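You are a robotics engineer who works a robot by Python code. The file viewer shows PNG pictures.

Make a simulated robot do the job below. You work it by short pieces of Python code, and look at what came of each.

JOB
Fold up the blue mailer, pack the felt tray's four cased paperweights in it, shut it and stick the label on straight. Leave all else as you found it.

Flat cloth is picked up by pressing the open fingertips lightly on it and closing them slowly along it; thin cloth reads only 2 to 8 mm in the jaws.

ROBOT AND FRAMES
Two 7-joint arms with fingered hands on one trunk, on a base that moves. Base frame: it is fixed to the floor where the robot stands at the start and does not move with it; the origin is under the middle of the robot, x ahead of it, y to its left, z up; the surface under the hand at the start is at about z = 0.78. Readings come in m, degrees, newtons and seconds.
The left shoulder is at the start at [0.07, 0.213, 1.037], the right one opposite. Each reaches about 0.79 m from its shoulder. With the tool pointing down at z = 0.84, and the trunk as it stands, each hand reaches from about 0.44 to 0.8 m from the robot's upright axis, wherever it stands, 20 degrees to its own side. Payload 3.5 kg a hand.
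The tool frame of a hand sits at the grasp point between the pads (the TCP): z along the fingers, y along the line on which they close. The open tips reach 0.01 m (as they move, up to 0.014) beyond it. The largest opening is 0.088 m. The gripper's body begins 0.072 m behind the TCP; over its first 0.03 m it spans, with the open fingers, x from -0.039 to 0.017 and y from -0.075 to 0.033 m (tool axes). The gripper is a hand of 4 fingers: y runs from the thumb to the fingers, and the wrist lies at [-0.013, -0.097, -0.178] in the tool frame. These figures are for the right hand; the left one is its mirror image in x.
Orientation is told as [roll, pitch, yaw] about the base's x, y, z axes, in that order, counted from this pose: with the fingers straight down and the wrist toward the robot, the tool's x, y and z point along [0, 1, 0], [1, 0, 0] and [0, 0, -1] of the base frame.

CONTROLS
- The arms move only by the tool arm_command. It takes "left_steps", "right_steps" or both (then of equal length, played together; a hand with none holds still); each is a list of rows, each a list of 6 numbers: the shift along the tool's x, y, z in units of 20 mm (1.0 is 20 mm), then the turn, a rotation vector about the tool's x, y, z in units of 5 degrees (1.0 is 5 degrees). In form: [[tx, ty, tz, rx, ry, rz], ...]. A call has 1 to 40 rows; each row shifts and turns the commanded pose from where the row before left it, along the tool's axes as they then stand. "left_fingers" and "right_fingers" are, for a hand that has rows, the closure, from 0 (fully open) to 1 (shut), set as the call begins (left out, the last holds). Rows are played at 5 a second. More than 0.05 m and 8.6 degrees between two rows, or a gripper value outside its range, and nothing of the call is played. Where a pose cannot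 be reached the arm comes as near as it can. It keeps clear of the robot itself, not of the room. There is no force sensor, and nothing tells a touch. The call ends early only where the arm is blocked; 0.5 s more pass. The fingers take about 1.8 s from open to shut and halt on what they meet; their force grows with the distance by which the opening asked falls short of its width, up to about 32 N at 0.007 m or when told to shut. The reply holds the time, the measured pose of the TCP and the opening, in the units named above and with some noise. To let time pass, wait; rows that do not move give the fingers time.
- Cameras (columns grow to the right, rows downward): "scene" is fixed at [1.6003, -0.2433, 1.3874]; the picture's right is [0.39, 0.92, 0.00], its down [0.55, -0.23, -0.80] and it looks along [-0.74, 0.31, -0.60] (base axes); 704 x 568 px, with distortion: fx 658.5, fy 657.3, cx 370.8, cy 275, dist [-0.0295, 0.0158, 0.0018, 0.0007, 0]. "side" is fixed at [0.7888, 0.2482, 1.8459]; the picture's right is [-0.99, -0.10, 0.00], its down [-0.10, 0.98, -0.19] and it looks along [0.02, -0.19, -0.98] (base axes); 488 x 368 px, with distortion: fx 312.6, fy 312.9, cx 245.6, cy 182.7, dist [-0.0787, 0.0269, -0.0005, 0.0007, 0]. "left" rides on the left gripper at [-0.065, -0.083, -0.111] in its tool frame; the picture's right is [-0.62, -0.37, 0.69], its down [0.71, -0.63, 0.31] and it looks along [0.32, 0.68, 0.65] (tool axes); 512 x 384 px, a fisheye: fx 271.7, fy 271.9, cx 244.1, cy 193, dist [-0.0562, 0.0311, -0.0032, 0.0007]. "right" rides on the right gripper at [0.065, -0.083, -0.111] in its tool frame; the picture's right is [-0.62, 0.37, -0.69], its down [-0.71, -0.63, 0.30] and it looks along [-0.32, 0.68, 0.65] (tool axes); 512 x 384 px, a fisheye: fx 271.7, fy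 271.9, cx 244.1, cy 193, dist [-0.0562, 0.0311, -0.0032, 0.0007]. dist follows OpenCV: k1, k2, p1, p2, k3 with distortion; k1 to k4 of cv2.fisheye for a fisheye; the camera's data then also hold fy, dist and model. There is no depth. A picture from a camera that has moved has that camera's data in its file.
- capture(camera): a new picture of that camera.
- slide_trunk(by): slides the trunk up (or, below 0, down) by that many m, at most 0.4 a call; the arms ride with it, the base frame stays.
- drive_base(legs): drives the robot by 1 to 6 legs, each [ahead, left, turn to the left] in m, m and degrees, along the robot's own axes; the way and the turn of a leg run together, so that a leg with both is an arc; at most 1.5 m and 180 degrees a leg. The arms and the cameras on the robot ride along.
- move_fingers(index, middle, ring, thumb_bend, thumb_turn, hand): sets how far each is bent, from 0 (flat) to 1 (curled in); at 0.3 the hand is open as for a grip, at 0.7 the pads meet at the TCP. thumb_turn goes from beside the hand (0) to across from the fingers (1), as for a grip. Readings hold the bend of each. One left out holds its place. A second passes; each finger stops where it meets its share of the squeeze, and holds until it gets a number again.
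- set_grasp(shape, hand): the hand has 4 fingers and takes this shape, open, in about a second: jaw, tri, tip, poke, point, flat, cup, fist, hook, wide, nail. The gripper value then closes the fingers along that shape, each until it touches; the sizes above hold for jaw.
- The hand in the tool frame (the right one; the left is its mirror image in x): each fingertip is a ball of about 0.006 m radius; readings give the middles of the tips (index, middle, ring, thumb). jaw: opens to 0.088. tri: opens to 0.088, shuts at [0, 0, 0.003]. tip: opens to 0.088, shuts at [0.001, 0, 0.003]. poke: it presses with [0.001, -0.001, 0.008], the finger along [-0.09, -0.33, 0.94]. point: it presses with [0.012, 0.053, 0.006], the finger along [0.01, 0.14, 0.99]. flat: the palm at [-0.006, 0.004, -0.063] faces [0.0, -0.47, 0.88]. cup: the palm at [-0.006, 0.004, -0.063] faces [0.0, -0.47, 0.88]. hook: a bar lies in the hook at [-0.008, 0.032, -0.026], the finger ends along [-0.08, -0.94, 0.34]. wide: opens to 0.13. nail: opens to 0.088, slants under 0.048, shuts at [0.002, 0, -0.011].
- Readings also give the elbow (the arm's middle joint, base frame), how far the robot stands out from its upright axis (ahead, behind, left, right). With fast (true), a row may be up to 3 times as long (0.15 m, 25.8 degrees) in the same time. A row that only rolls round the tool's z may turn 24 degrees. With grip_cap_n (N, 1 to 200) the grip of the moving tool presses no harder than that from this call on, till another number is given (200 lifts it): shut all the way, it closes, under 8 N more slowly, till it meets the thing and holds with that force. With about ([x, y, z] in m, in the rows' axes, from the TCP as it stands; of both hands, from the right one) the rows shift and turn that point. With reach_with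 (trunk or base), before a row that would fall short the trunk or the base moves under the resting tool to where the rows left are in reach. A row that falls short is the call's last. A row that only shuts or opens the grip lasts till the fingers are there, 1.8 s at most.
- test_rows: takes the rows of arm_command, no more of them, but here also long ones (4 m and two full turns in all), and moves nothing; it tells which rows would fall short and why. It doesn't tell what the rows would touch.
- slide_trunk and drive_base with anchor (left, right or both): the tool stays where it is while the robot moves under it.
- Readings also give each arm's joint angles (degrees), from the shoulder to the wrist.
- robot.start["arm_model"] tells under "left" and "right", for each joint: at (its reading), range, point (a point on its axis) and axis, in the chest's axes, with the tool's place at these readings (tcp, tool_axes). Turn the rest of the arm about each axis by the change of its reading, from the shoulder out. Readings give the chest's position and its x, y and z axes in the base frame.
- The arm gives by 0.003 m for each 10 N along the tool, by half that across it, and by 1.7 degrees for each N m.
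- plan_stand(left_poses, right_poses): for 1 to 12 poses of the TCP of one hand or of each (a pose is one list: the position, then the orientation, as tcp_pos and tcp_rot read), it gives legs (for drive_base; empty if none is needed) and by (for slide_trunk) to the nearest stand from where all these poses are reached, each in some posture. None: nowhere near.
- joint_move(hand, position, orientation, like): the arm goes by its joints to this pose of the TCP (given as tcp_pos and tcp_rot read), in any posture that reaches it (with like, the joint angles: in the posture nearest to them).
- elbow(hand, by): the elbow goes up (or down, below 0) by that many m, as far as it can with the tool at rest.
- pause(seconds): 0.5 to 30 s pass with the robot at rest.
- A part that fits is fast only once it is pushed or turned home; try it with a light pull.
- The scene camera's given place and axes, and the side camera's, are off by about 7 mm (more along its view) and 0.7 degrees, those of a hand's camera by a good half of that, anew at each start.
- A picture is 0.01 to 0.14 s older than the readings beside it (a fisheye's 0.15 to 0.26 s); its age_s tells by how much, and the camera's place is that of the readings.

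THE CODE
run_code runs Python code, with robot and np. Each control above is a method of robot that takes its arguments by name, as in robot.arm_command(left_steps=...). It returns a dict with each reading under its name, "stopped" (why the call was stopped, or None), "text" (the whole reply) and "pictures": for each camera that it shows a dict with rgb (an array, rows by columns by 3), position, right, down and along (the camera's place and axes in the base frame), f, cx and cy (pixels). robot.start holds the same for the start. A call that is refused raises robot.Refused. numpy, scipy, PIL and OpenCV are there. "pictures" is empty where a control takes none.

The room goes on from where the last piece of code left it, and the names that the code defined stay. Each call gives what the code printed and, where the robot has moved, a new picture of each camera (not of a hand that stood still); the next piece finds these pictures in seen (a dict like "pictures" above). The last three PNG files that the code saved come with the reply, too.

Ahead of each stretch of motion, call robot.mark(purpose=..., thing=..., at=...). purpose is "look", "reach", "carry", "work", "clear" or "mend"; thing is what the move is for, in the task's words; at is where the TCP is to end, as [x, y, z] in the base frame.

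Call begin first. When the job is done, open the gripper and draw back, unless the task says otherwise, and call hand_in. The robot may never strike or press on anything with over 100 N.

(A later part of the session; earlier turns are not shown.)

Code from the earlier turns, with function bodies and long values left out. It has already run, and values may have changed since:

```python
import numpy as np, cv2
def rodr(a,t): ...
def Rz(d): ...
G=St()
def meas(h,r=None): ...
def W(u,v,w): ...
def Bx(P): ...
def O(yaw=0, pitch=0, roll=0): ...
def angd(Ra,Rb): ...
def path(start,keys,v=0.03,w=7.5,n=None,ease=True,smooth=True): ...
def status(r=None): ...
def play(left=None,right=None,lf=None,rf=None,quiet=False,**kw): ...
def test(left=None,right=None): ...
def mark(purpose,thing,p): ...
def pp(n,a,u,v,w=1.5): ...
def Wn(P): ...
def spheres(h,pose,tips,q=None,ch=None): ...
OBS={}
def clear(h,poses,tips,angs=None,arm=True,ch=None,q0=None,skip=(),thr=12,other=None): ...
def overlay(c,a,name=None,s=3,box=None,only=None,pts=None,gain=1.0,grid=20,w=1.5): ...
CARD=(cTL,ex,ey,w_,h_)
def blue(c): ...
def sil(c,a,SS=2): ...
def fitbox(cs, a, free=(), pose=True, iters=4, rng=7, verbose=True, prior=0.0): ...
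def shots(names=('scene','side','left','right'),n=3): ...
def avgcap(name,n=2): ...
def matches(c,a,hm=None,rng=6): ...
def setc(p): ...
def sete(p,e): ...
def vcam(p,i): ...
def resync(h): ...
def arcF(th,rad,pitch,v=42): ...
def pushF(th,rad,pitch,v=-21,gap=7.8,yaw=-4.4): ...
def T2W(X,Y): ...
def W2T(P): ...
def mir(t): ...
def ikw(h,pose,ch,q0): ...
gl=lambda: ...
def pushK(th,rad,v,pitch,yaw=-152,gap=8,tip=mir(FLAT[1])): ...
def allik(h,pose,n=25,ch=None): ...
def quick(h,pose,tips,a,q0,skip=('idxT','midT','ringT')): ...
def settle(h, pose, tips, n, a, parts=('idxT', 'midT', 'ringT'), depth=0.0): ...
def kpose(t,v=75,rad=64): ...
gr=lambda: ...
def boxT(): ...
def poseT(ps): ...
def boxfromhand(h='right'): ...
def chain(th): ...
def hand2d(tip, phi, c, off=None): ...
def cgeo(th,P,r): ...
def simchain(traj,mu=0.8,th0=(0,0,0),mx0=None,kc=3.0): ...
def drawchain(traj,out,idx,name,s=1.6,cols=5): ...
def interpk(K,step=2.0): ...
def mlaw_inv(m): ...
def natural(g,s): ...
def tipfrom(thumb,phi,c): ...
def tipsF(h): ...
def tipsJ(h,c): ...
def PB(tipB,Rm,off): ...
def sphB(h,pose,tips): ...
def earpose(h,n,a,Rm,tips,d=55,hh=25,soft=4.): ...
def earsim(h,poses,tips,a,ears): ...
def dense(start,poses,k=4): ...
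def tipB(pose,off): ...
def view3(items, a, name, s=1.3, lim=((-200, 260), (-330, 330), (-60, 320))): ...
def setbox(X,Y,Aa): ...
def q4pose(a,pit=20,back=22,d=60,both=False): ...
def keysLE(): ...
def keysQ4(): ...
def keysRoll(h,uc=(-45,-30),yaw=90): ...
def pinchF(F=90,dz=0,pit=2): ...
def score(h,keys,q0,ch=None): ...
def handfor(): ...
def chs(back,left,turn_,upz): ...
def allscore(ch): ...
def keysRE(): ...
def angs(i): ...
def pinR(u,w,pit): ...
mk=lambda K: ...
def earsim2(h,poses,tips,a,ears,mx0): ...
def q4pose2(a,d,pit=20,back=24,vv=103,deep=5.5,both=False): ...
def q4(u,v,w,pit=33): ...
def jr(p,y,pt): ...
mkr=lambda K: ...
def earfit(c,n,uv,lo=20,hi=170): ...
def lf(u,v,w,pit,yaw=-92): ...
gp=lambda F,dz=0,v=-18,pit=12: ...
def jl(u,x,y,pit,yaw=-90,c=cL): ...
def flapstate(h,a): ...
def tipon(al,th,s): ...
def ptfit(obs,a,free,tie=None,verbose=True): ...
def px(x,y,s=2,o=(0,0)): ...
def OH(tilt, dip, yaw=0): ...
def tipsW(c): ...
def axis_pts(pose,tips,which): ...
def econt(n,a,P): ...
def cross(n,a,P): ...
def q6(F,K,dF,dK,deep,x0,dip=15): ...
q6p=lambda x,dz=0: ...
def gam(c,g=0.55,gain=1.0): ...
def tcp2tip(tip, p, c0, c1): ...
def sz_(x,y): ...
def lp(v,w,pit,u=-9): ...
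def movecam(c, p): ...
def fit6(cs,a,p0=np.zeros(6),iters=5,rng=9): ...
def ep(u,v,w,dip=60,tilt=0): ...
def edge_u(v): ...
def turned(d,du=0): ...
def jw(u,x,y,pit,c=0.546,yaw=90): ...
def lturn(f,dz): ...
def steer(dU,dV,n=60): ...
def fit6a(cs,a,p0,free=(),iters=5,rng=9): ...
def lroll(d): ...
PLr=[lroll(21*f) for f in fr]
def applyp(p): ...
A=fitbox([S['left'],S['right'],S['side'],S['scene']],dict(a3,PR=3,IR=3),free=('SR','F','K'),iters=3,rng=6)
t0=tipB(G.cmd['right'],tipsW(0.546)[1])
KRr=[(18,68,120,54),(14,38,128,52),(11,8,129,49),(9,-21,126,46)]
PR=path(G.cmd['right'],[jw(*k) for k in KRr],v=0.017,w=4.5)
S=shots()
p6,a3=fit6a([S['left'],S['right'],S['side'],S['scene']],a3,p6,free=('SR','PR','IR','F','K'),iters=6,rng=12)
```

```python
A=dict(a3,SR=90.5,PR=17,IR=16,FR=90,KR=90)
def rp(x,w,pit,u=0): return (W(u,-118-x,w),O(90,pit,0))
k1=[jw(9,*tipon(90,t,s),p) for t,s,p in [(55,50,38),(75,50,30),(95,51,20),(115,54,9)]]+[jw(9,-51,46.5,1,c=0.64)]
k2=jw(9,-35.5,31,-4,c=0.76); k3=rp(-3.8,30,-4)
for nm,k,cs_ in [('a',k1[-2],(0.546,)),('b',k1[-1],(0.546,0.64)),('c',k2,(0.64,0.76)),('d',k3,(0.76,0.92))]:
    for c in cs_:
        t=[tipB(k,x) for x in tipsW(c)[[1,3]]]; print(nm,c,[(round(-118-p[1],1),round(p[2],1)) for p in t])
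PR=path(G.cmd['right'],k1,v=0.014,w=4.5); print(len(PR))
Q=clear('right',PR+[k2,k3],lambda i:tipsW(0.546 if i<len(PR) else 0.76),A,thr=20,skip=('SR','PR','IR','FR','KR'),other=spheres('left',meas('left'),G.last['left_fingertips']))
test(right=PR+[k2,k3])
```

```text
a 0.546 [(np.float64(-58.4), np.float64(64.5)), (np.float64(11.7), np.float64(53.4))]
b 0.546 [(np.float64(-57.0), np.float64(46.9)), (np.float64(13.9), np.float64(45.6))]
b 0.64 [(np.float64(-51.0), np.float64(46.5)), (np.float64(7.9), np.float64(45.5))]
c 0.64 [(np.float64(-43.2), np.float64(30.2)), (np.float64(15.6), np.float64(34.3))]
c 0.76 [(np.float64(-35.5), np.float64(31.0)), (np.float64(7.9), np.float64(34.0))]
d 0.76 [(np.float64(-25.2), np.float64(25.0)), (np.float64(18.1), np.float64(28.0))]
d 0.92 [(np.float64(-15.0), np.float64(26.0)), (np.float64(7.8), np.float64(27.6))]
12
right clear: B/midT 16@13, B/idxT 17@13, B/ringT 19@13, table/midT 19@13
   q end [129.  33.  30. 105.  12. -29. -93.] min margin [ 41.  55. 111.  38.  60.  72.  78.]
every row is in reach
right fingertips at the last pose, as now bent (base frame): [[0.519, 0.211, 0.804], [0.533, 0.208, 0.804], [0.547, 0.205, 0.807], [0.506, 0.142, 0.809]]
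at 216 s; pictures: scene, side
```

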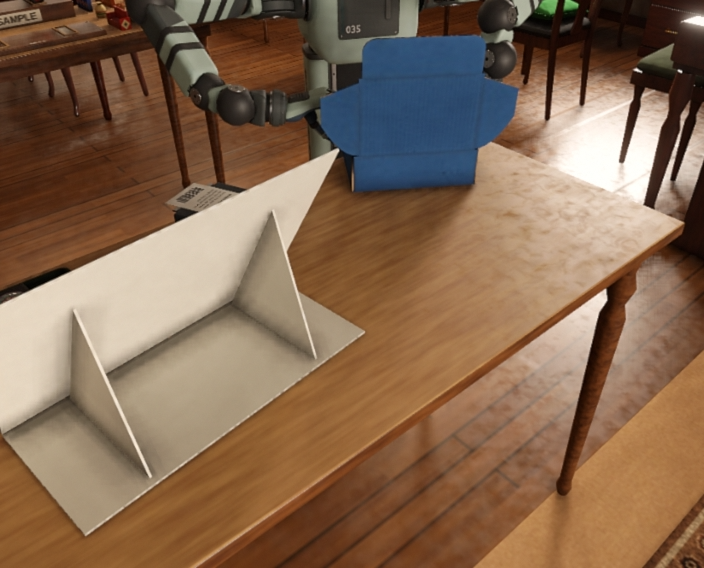

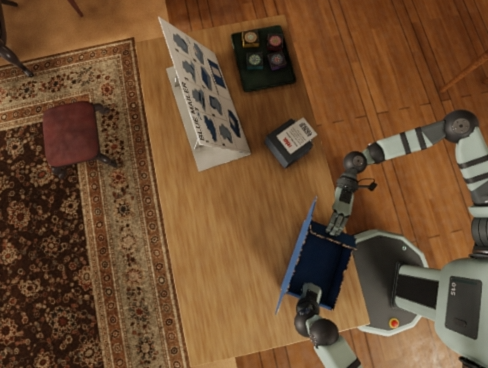

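```python
k2=jw(9,-35.5,34,-4,c=0.76)
mark('work','blue mailer: right inner wall',k2)
play(right=PR,quiet=True)
play(right=path(G.cmd['right'],[k2],n=3,ease=False),rf=0.64)
S=shots()
p6,a3=fit6a([S['left'],S['right'],S['side'],S['scene']],dict(A,SR=89,PR=75,IR=68),[0,0,0,0,0,0],free=('SR','F','K'),iters=6,rng=10)
overlay(gam(movecam(S['right'],p6),0.6),a3,'a.png',s=2,only=['F','SR','PR'])
overlay(gam(movecam(S['left'],p6),0.55,1.3),a3,'b.png',s=5,box=(30,0,250,180),only=['F','K','SR','PR','IR'])
```

```text
left B [-10.2 114.6  23.9] err mm [ 1.9 -0.1  3.2] deg 0.9 jaw gap 0.0101 bend [0.68, 0.68, 0.71, 0.67, 1.0] q [104.9, 20.0, 71.5, 77.9, 66.2, -32.5, -130.5]
    tips B [[-15.1, 105.0, 19.6], [-1.3, 104.7, 19.8], [12.5, 104.8, 24.0], [-9.7, 120.9, 25.0]]
right B [   0.4 -102.8   40.4] err mm [0.7 1.1 1.4] deg 0.2 wide gap 0.0501 bend [0.45, 0.45, 0.48, 0.5, 1.0] q [130.8, 30.5, 28.8, 105.4, 9.2, -28.5, -89.4]
    tips B [[-3.7, -69.3, 35.4], [8.9, -69.1, 34.8], [23.3, -71.3, 38.4], [-0.2, -129.8, 39.8]]
t 219.7 stopped None chest [0.0639, 0.3688, 1.0366]
fit6 [-0.6 -0.4 -0.1  0.1 -0.5  0.2] {'SR': 87.7, 'F': 85.6, 'K': 84.6} n [84, 84, 246, 146] med 0.53
at 220 s; pictures: scene, right, side, a.png, b.png
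```

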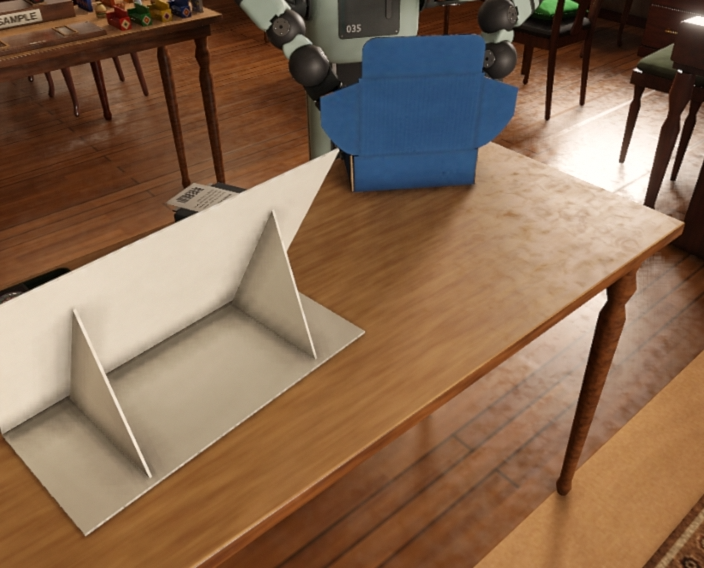

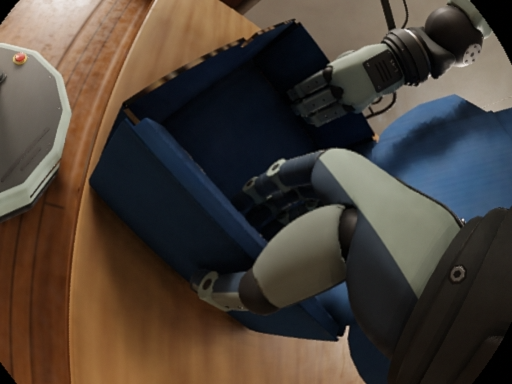

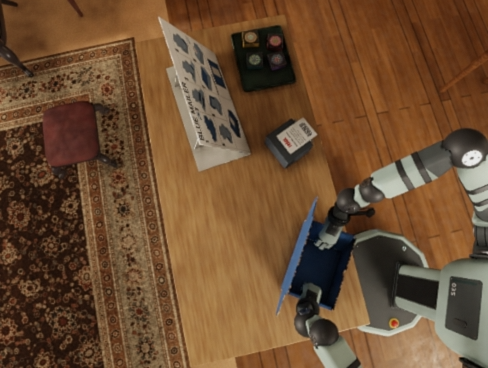

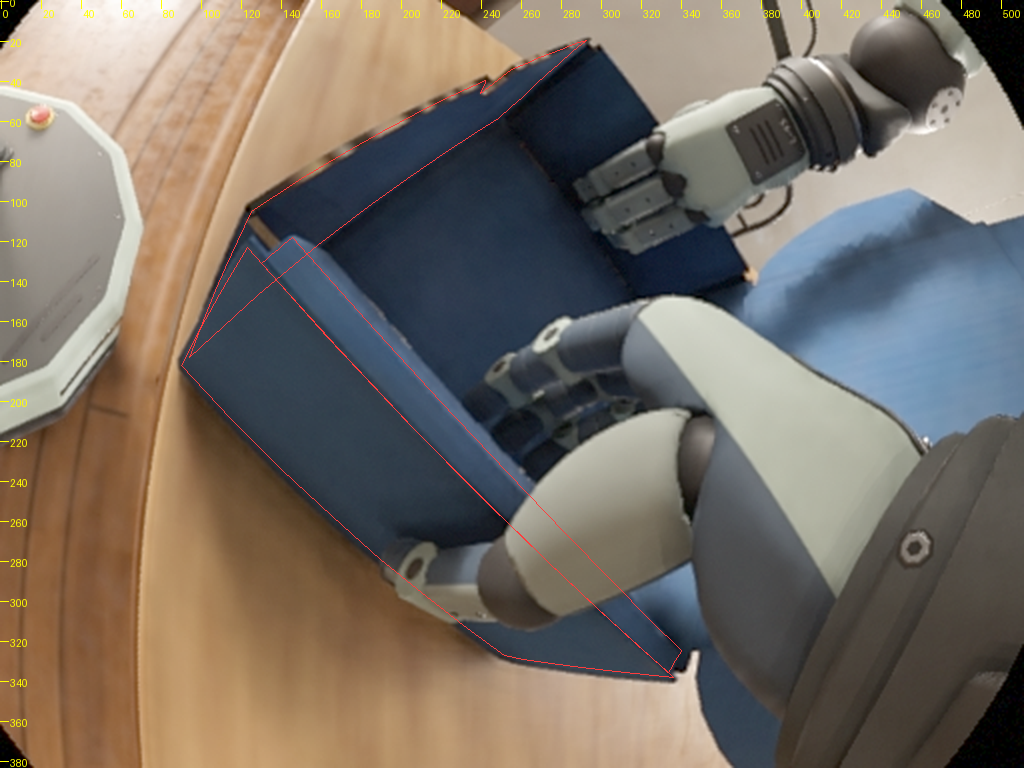

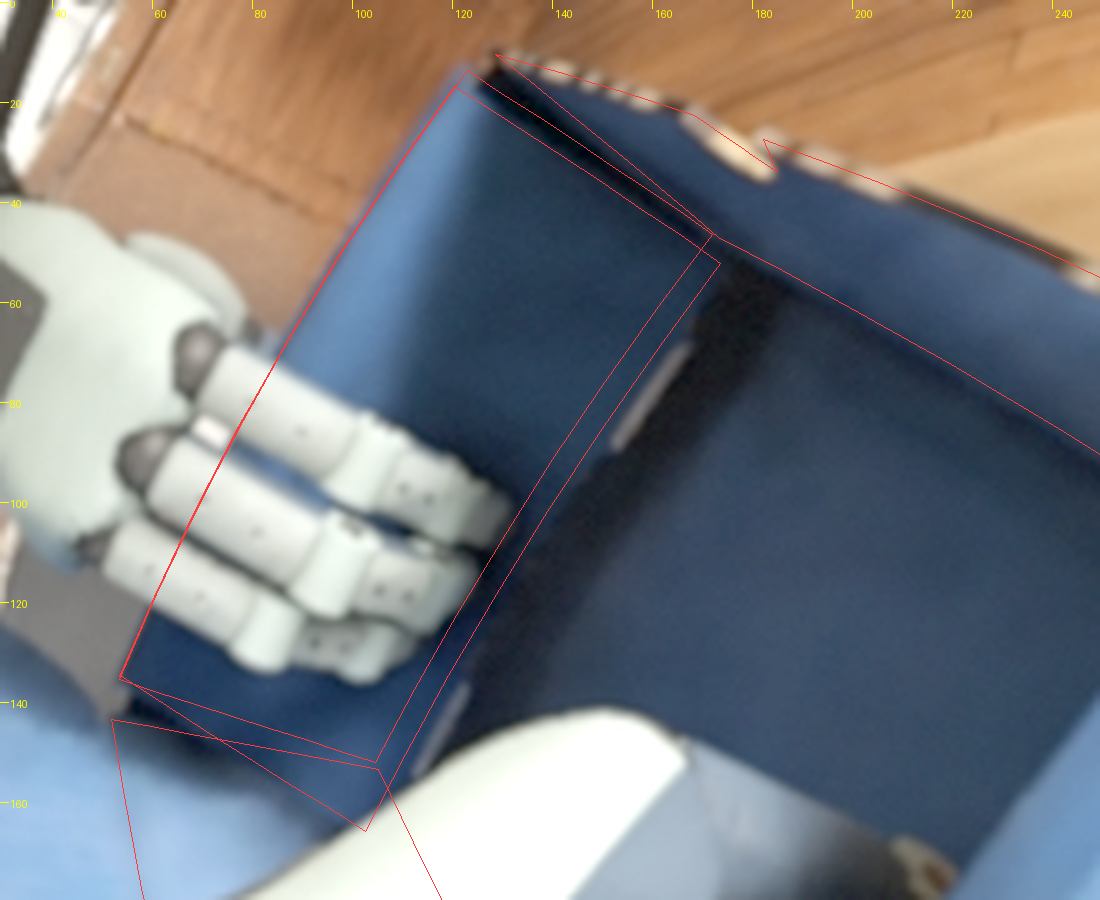

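```python
k3=rp(-3.5,32,-5)
mark('work','blue mailer: right inner wall',k3)
play(right=path(G.cmd['right'],[k3],n=3,ease=False)+[k3]*3,rf=1.0)
S=shots()
p6,a3=fit6a([S['left'],S['right'],S['side'],S['scene']],dict(A,SR=90,PR=85,IR=95),[0,0,0,0,0,0],free=('SR','F','K'),iters=6,rng=10)
overlay(gam(movecam(S['right'],p6),0.6),a3,'a.png',s=2,only=['F','SR','PR'])
S6=shots(('left',),6); overlay(gam(movecam(S6['left'],p6),0.55,1.3),None,'b.png',s=5,box=(30,0,250,180),only=['F','K','SR','PR','IR'])
```

```text
left B [-10.3 114.6  23.9] err mm [ 1.9 -0.1  3.2] deg 1.0 jaw gap 0.0101 bend [0.68, 0.68, 0.71, 0.67, 1.0] q [104.9, 20.0, 71.5, 77.9, 66.2, -32.5, -130.4]
    tips B [[-15.1, 105.0, 19.6], [-1.4, 104.7, 19.8], [12.5, 104.8, 24.1], [-9.8, 120.9, 25.0]]
right B [   0.9 -113.6   31.2] err mm [ 0.9  0.9 -0.8] deg 0.3 wide gap 0.0275 bend [0.57, 0.57, 0.56, 0.61, 1.0] q [130.5, 30.9, 27.5, 105.2, 9.3, -28.7, -90.7]
    tips B [[-3.6, -93.8, 26.3], [9.8, -93.4, 27.3], [24.1, -91.6, 29.2], [0.7, -126.5, 31.8]]
t 221.9 stopped None chest [0.0638, 0.3683, 1.0366]
fit6 [-1.  -0.9 -1.1  0.  -1.   0.2] {'SR': 87.9, 'F': 86.1, 'K': 84.3} n [76, 90, 245, 144] med 0.59
at 222 s; pictures: scene, right, side, a.png, b.png
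```

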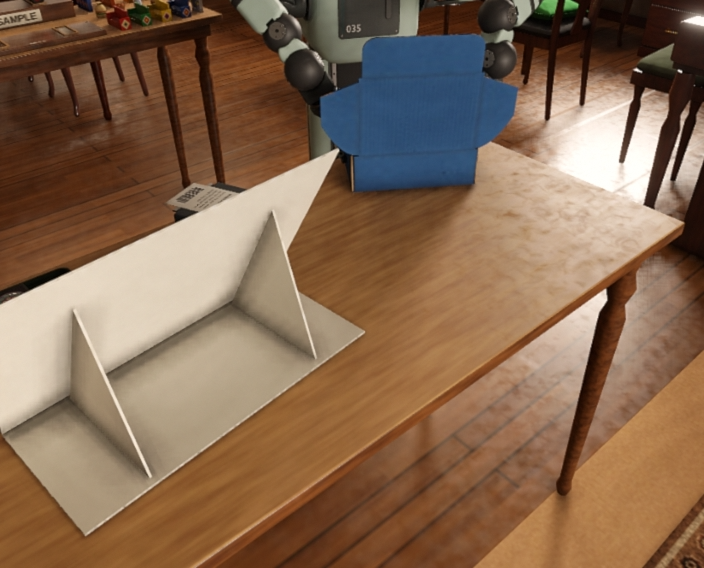

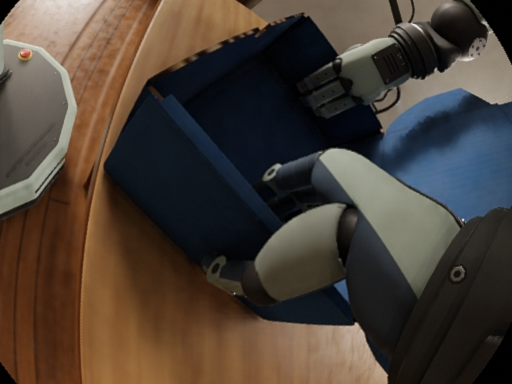

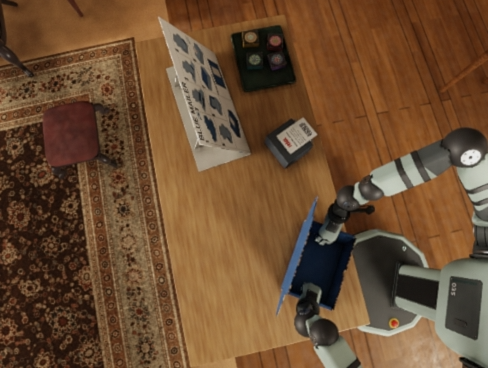

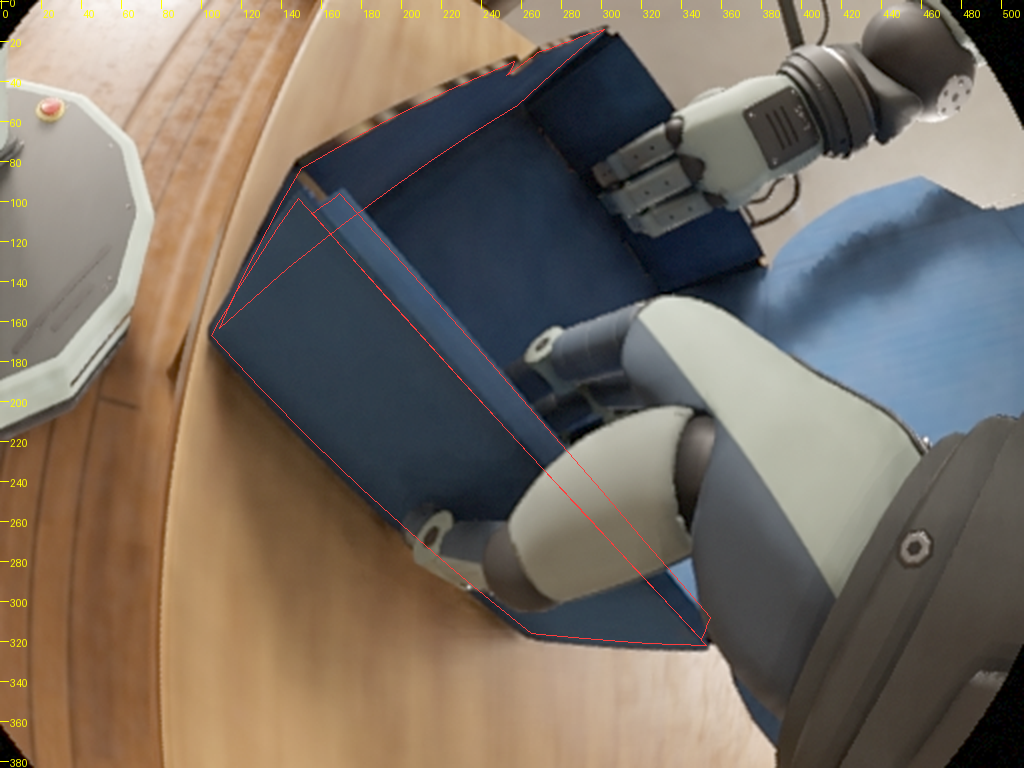

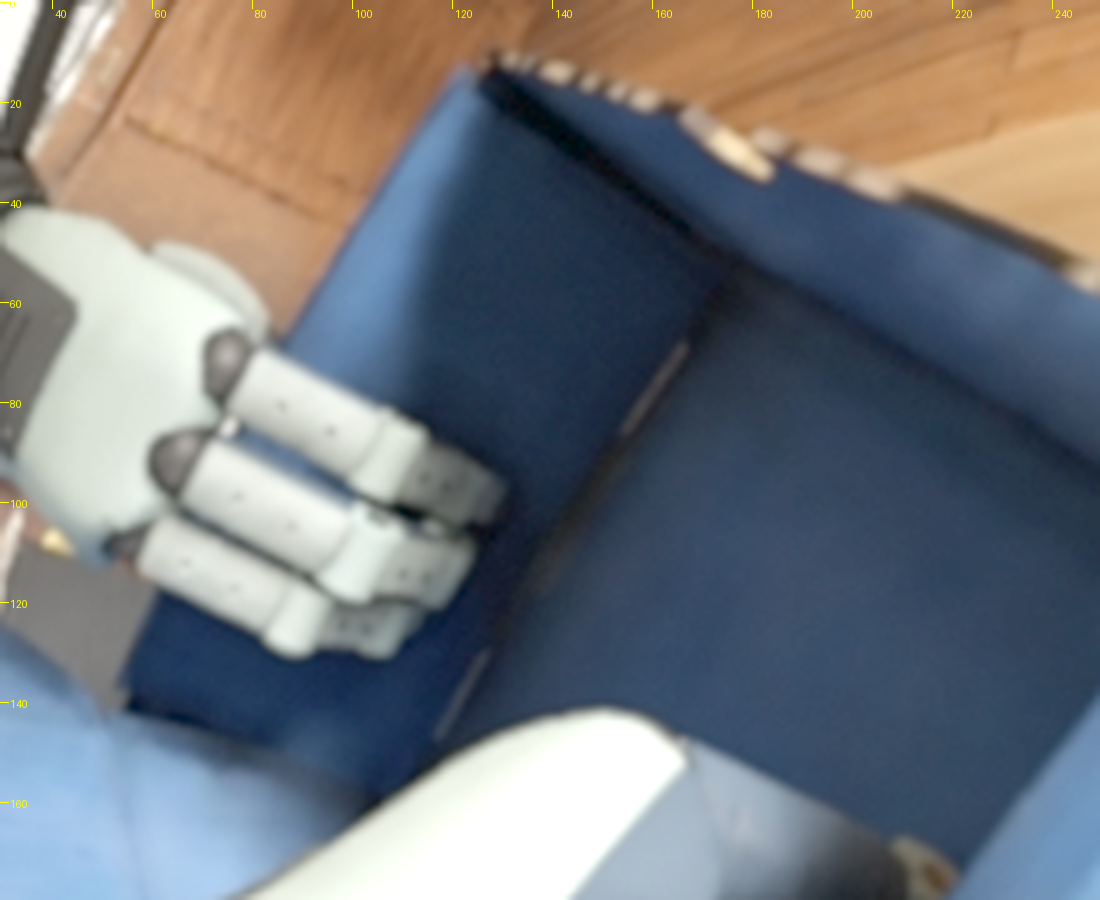

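```python
pR,RR=G.cmd['right']; th=W(0,-126.5,31.8); ax=Rz(G.A)@np.array([1.,0,0])
def rroll(d,dz=0,dv=0): Q_=rodr(ax,np.radians(d)); return (th+Q_@(pR-th)+W(0,dv,dz)-W(0,0,0),Q_@RR)
PR=[rroll(3.5),rroll(7,0,-0.5),rroll(9,0,-1),rroll(9,0,-1)]
print(Bx(PR[-1][0]),angd(PR[-1][1],O(90,4,0)))
mark('work','blue mailer: right inner wall',PR[-1])
play(right=PR,rf=1.0)
S6=shots(('left','right'),6); overlay(gam(S6['left'],0.55,1.3),None,'b.png',s=5,box=(30,0,250,180))
```

```text
[ 2.04519275e-13 -1.15679027e+02  3.38747512e+01] 1.6347056356632016e-15
left B [-10.4 114.8  23.8] err mm [1.7 0.  3.1] deg 1.0 jaw gap 0.0101 bend [0.69, 0.68, 0.71, 0.67, 1.0] q [104.8, 20.1, 71.5, 78.0, 66.3, -32.5, -130.4]
    tips B [[-15.3, 105.2, 19.5], [-1.5, 104.8, 19.7], [12.3, 105.0, 24.0], [-10.0, 121.0, 24.9]]
right B [  -0.5 -115.8   31.7] err mm [-0.5 -0.1 -2.2] deg 0.3 wide gap 0.0199 bend [0.62, 0.61, 0.61, 0.63, 1.0] q [128.7, 37.7, 27.0, 105.7, 3.8, -29.5, -93.9]
    tips B [[-5.1, -99.4, 29.4], [8.7, -99.4, 30.1], [22.3, -98.4, 34.6], [-0.5, -123.8, 30.4]]
t 223.2 stopped None chest [0.0637, 0.3679, 1.0349]
at 224 s; pictures: scene, right, side, b.png
```

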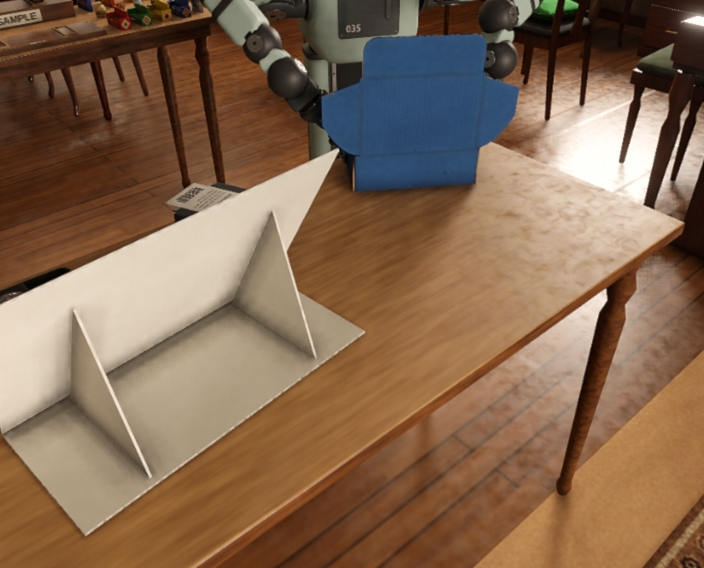

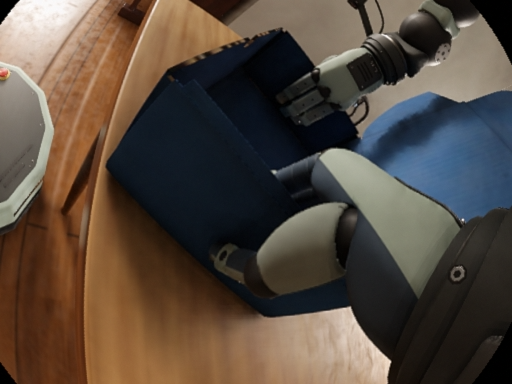

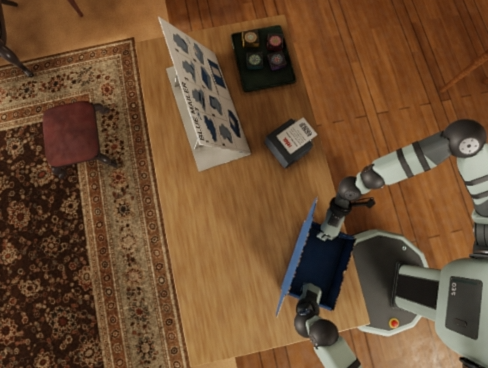

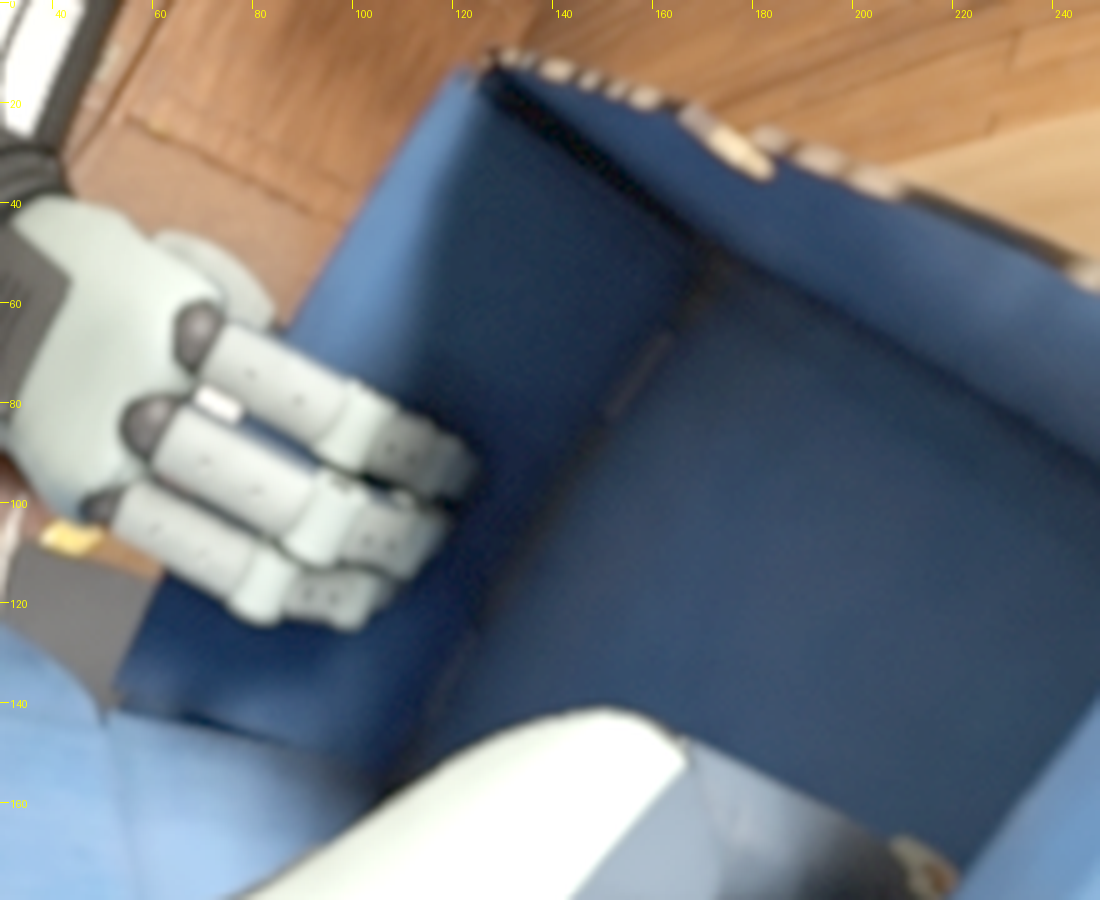

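```python
r=robot.capture(camera='left'); print([k for k in r if k!='pictures'],r['text'][:300])
S=shots(n=5)
p6,a3=fit6a([S['left'],S['right'],S['side'],S['scene']],dict(A,SR=89,PR=85,IR=92),[0,0,0,0,0,0],free=('SR','F','K'),iters=6,rng=8)
c=movecam(S['left'],p6)
def tabpts(a,s='R'):
    sg=-1 if s=='R' else 1
    return Wn(np.array([pp('I'+s,a,u,sg*274,0) for u in (-56,-26,26,56)]))
slots=Wn(np.array([[u,-109.5,3] for u in (-57,-25,25,57)]))
overlay(gam(c,0.5,1.6),dict(a3,SR=90,PR=90,IR=90),'b.png',s=8,box=(85,30,200,165),only=['IR'],pts=slots,w=0)
overlay(gam(S['right'],0.55,1.3),None,'a.png',s=3,box=(90,10,400,330))
```

```text
['stopped', 'text', 'taken'] taken
fit6 [ 0.1  1.3  0.2  0.2 -0.9  0.1] {'SR': 88.8, 'F': 86.3, 'K': 84.4} n [68, 86, 234, 147] med 0.50
at 224 s; pictures: b.png, a.png
```

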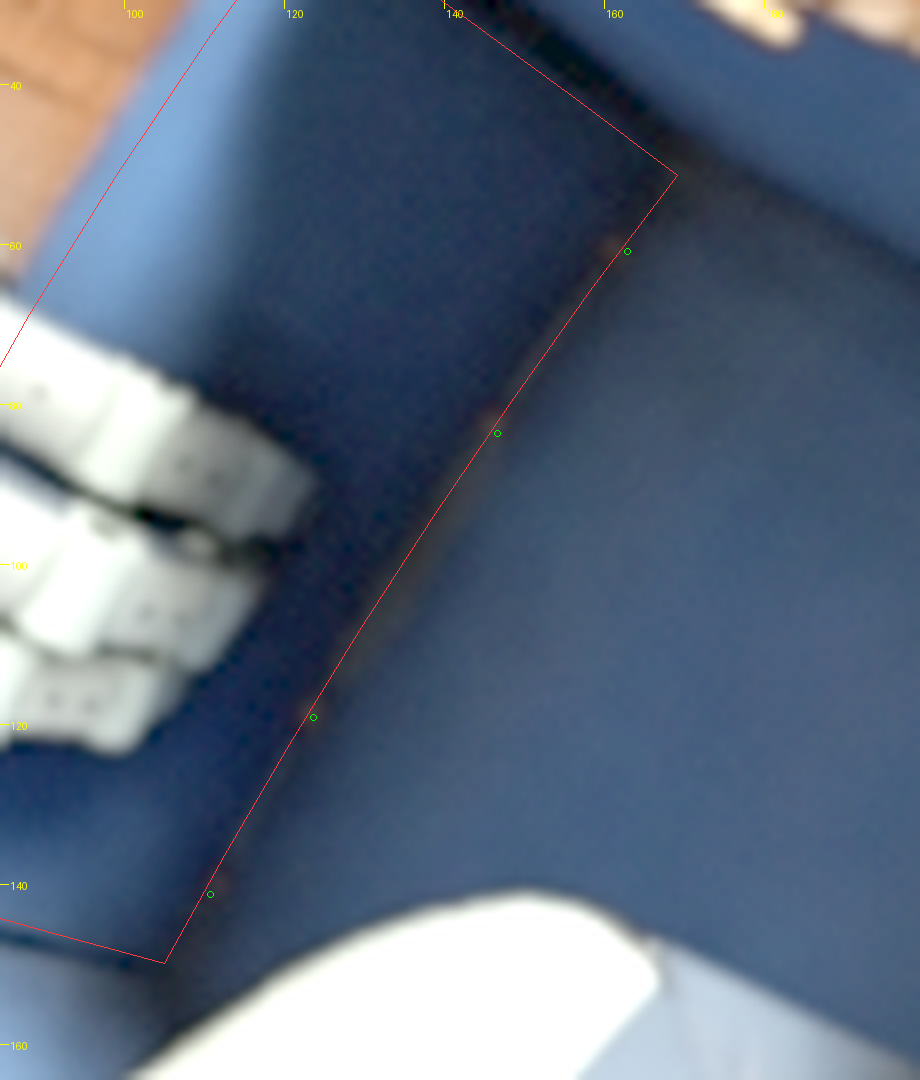

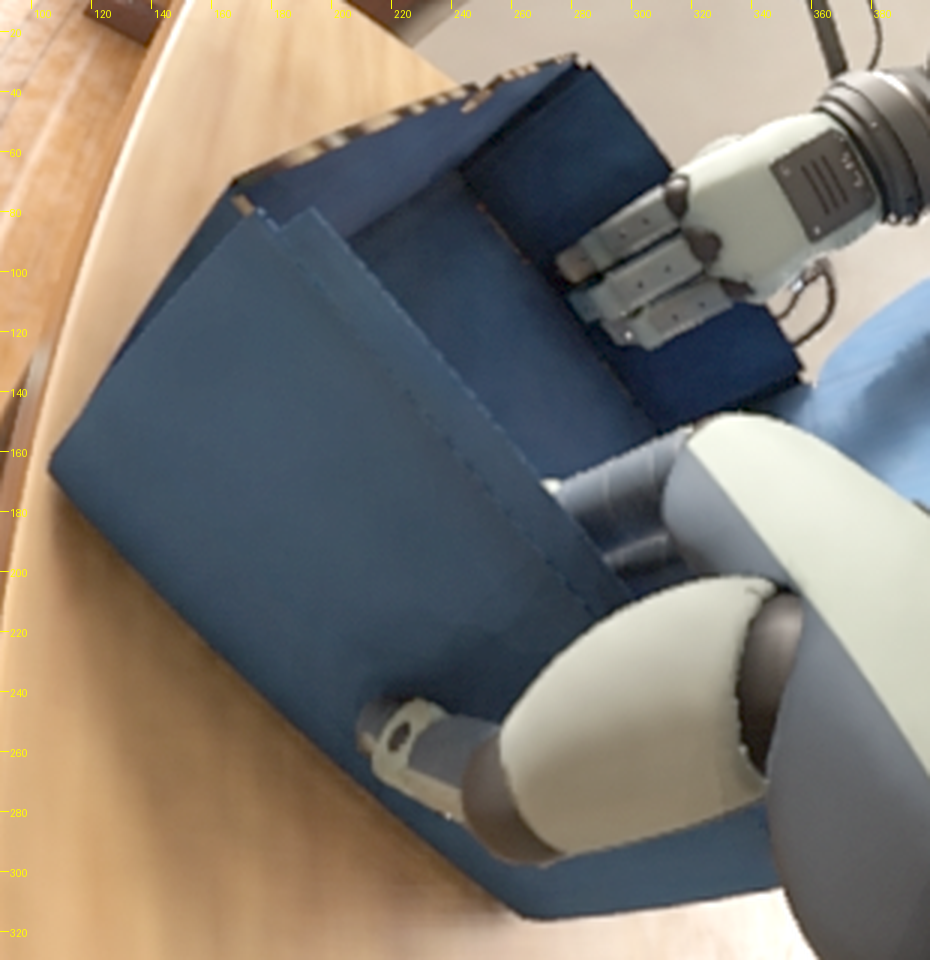

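```python
pR,RR=G.cmd['right']; th=W(0,-122,30.5)
PR=[rroll(-2,-2.5),rroll(-4,-5),rroll(-5,-6.5),rroll(-5,-6.5)]
mark('work','blue mailer: right inner wall',PR[-1])
play(right=PR)
S=shots(n=5)
A=dict(a3,SR=90,PR=90,IR=90)
A=fitbox([S['left'],S['right'],S['side'],S['scene']],A,free=('F','K','SR','SL'),iters=4,rng=6)
overlay(gam(S['left'],0.5,1.6),None,'b.png',s=8,box=(85,30,200,165))
overlay(gam(S['right'],0.55,1.3),A,'a.png',s=3,box=(90,10,400,330),only=['PR','PL','IL'])
print(W2T(W(0,0,0)),G.A,G.C)
cTL,ex,ey,w_,h_=CARD
print([np.round(np.r_[W2T(p),p[2]],3) for p in (cTL,cTL+ex*w_,cTL+ey*h_,cTL+ex*w_+ey*h_)])
print({k:(np.round(W2T(v[0]),3),np.round(v[0][2],3),np.round(v[2],3)) for k,v in OBS.items()})
```

```text
left B [-10.4 116.7  24.2] err mm [1.7 2.  3.5] deg 0.9 jaw gap 0.0101 bend [0.69, 0.69, 0.71, 0.66, 1.0] q [104.6, 20.1, 71.3, 77.7, 66.2, -32.4, -130.6]
    tips B [[-15.3, 107.1, 19.9], [-0.9, 107.8, 19.7], [12.1, 108.3, 23.8], [-10.0, 123.0, 25.3]]
right B [   1.  -116.6   31.7] err mm [ 1.  -1.2  4.9] deg 0.2 wide gap 0.0097 bend [0.68, 0.67, 0.67, 0.67, 1.0] q [128.9, 34.9, 28.2, 105.3, 8.0, -28.6, -93.3]
    tips B [[-5.1, -106.6, 30.4], [10.0, -106.0, 30.0], [24.0, -105.3, 31.9], [-0.1, -122.9, 30.5]]
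t 224.9 stopped None chest [0.0617, 0.3686, 1.0378]
fit: shift from start [-131.8  131. ] ang -14.47 {'F': 84.3, 'K': 85.4, 'SR': 90.7, 'SL': 89.6} n 543 med 0.52 {'F': 35, 'K': 85, 'SR': 49, 'SL': 60}
[0.131 0.23 ] -14.466665940515787 [0.54332505 0.28822008]
[array([0.409, 0.626, 1.047]), array([0.452, 1.038, 1.049]), array([0.256, 0.643, 0.783]), array([0.299, 1.056, 0.786])]
{'card': (array([0.354, 0.841]), np.float64(0.916), array([0.207, 0.153, 0.003])), 'disp': (array([0.126, 0.64 ]), np.float64(0.817), array([0.063, 0.056, 0.038])), 'label': (array([0.099, 0.652]), np.float64(0.855), array([0.04 , 0.058, 0.003])), 'table': (array([0.298, 0.588]), np.float64(0.765), array([0.298, 0.588, 0.015]))}
at 225 s; pictures: scene, right, side, b.png, a.png
```

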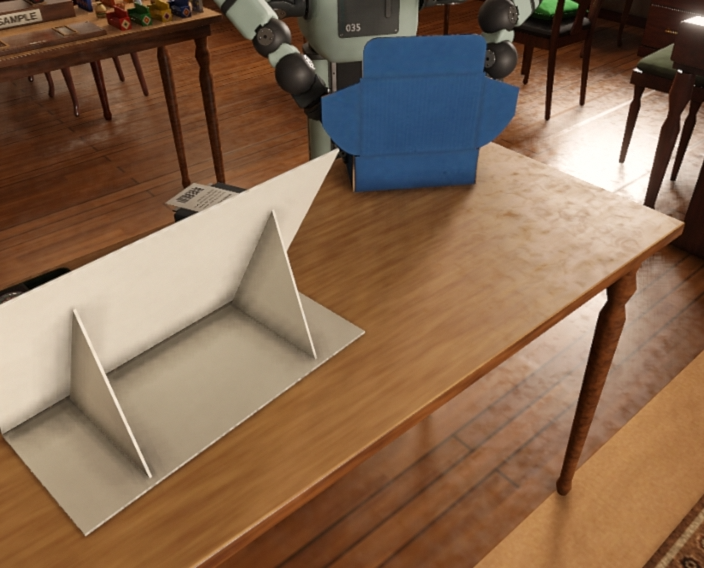

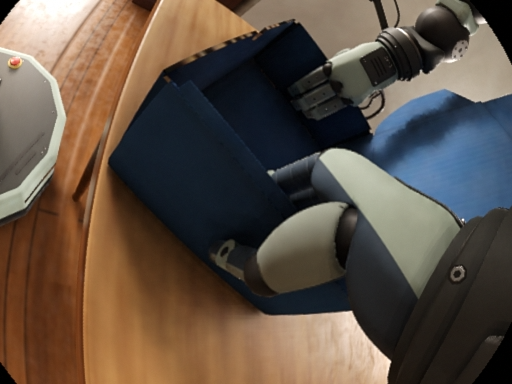

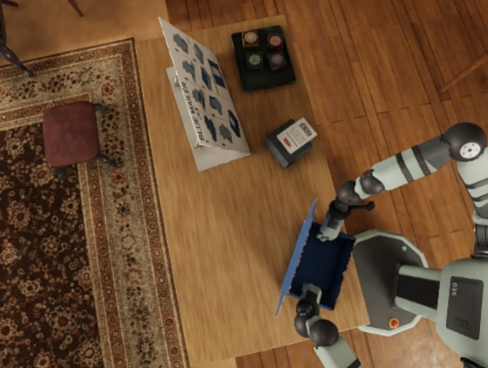

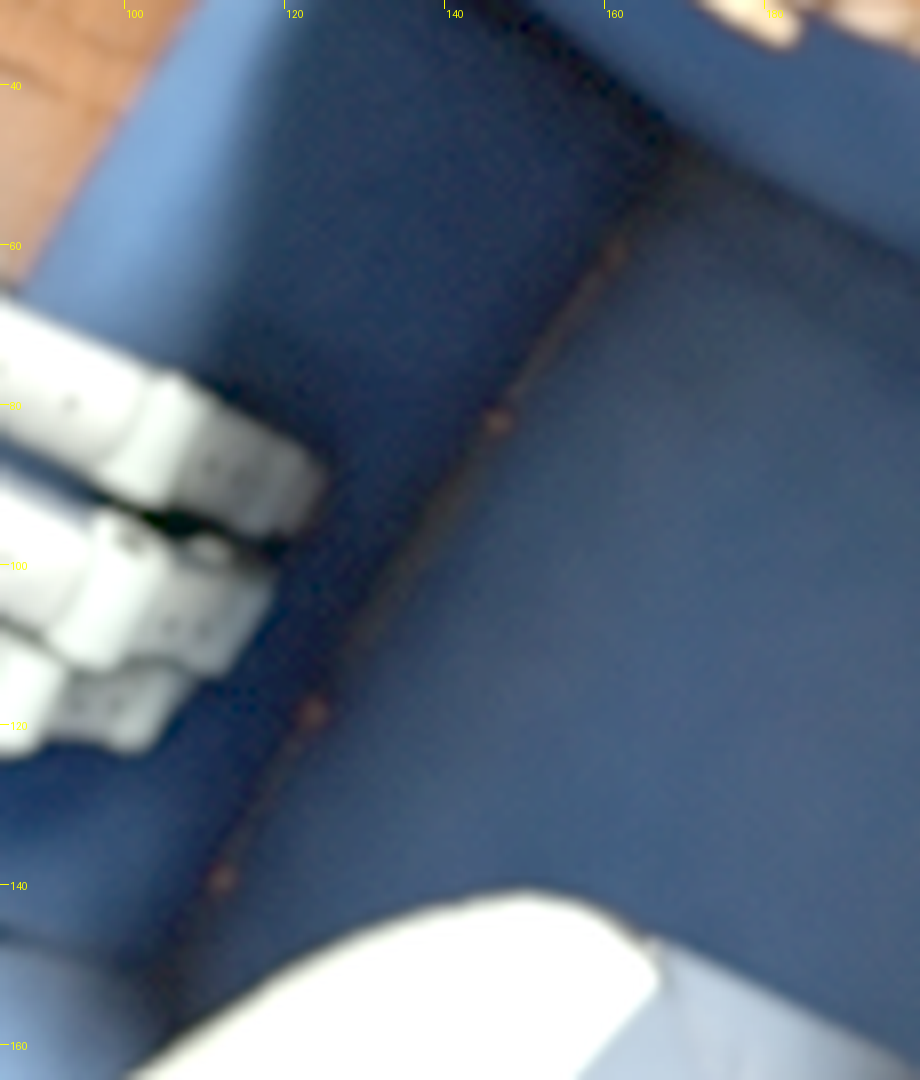

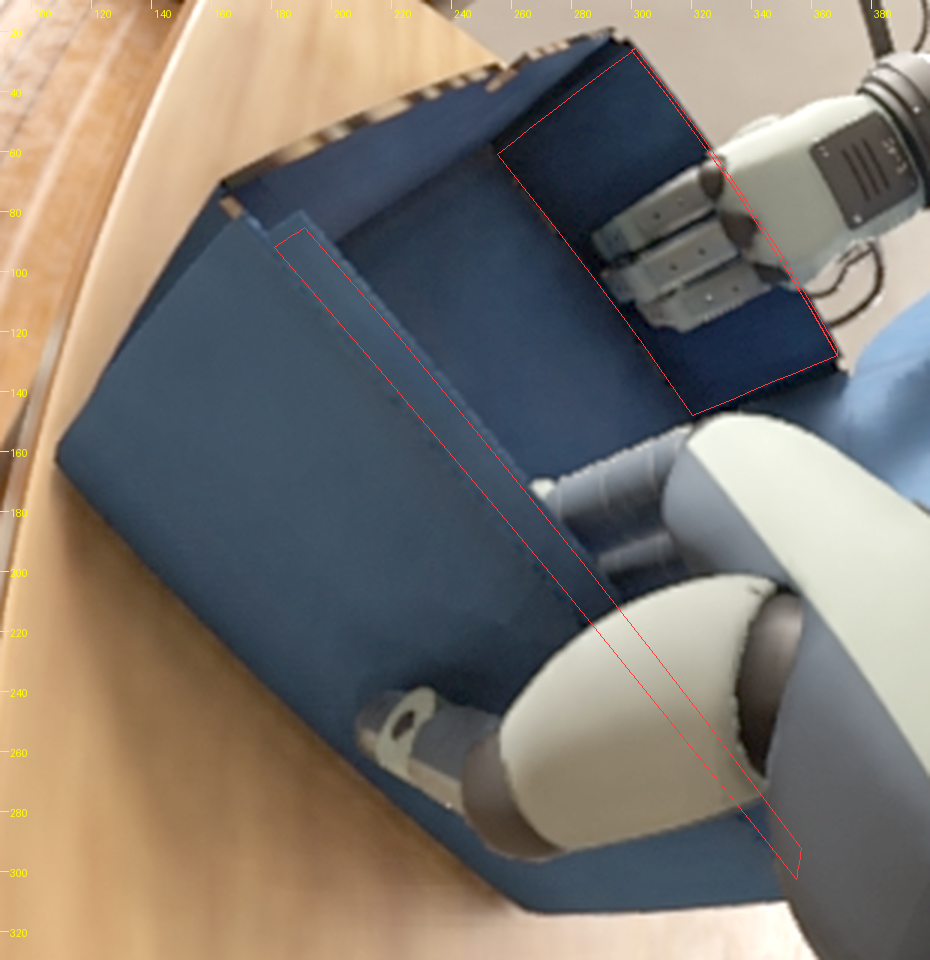

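```python
S8=shots(('side','scene'),10)
overlay(gam(S8['side'],0.7,1.2),None,'a.png',s=12,box=(225,20,305,98),grid=5)
overlay(gam(S8['side'],0.9,1.1),None,'b.png',s=14,box=(258,108,326,172),grid=5)
overlay(gam(S8['scene'],0.8,1.1),None,'c.png',s=8,box=(150,165,280,245),grid=10)
```

```text
at 225 s; pictures: a.png, b.png, c.png
```

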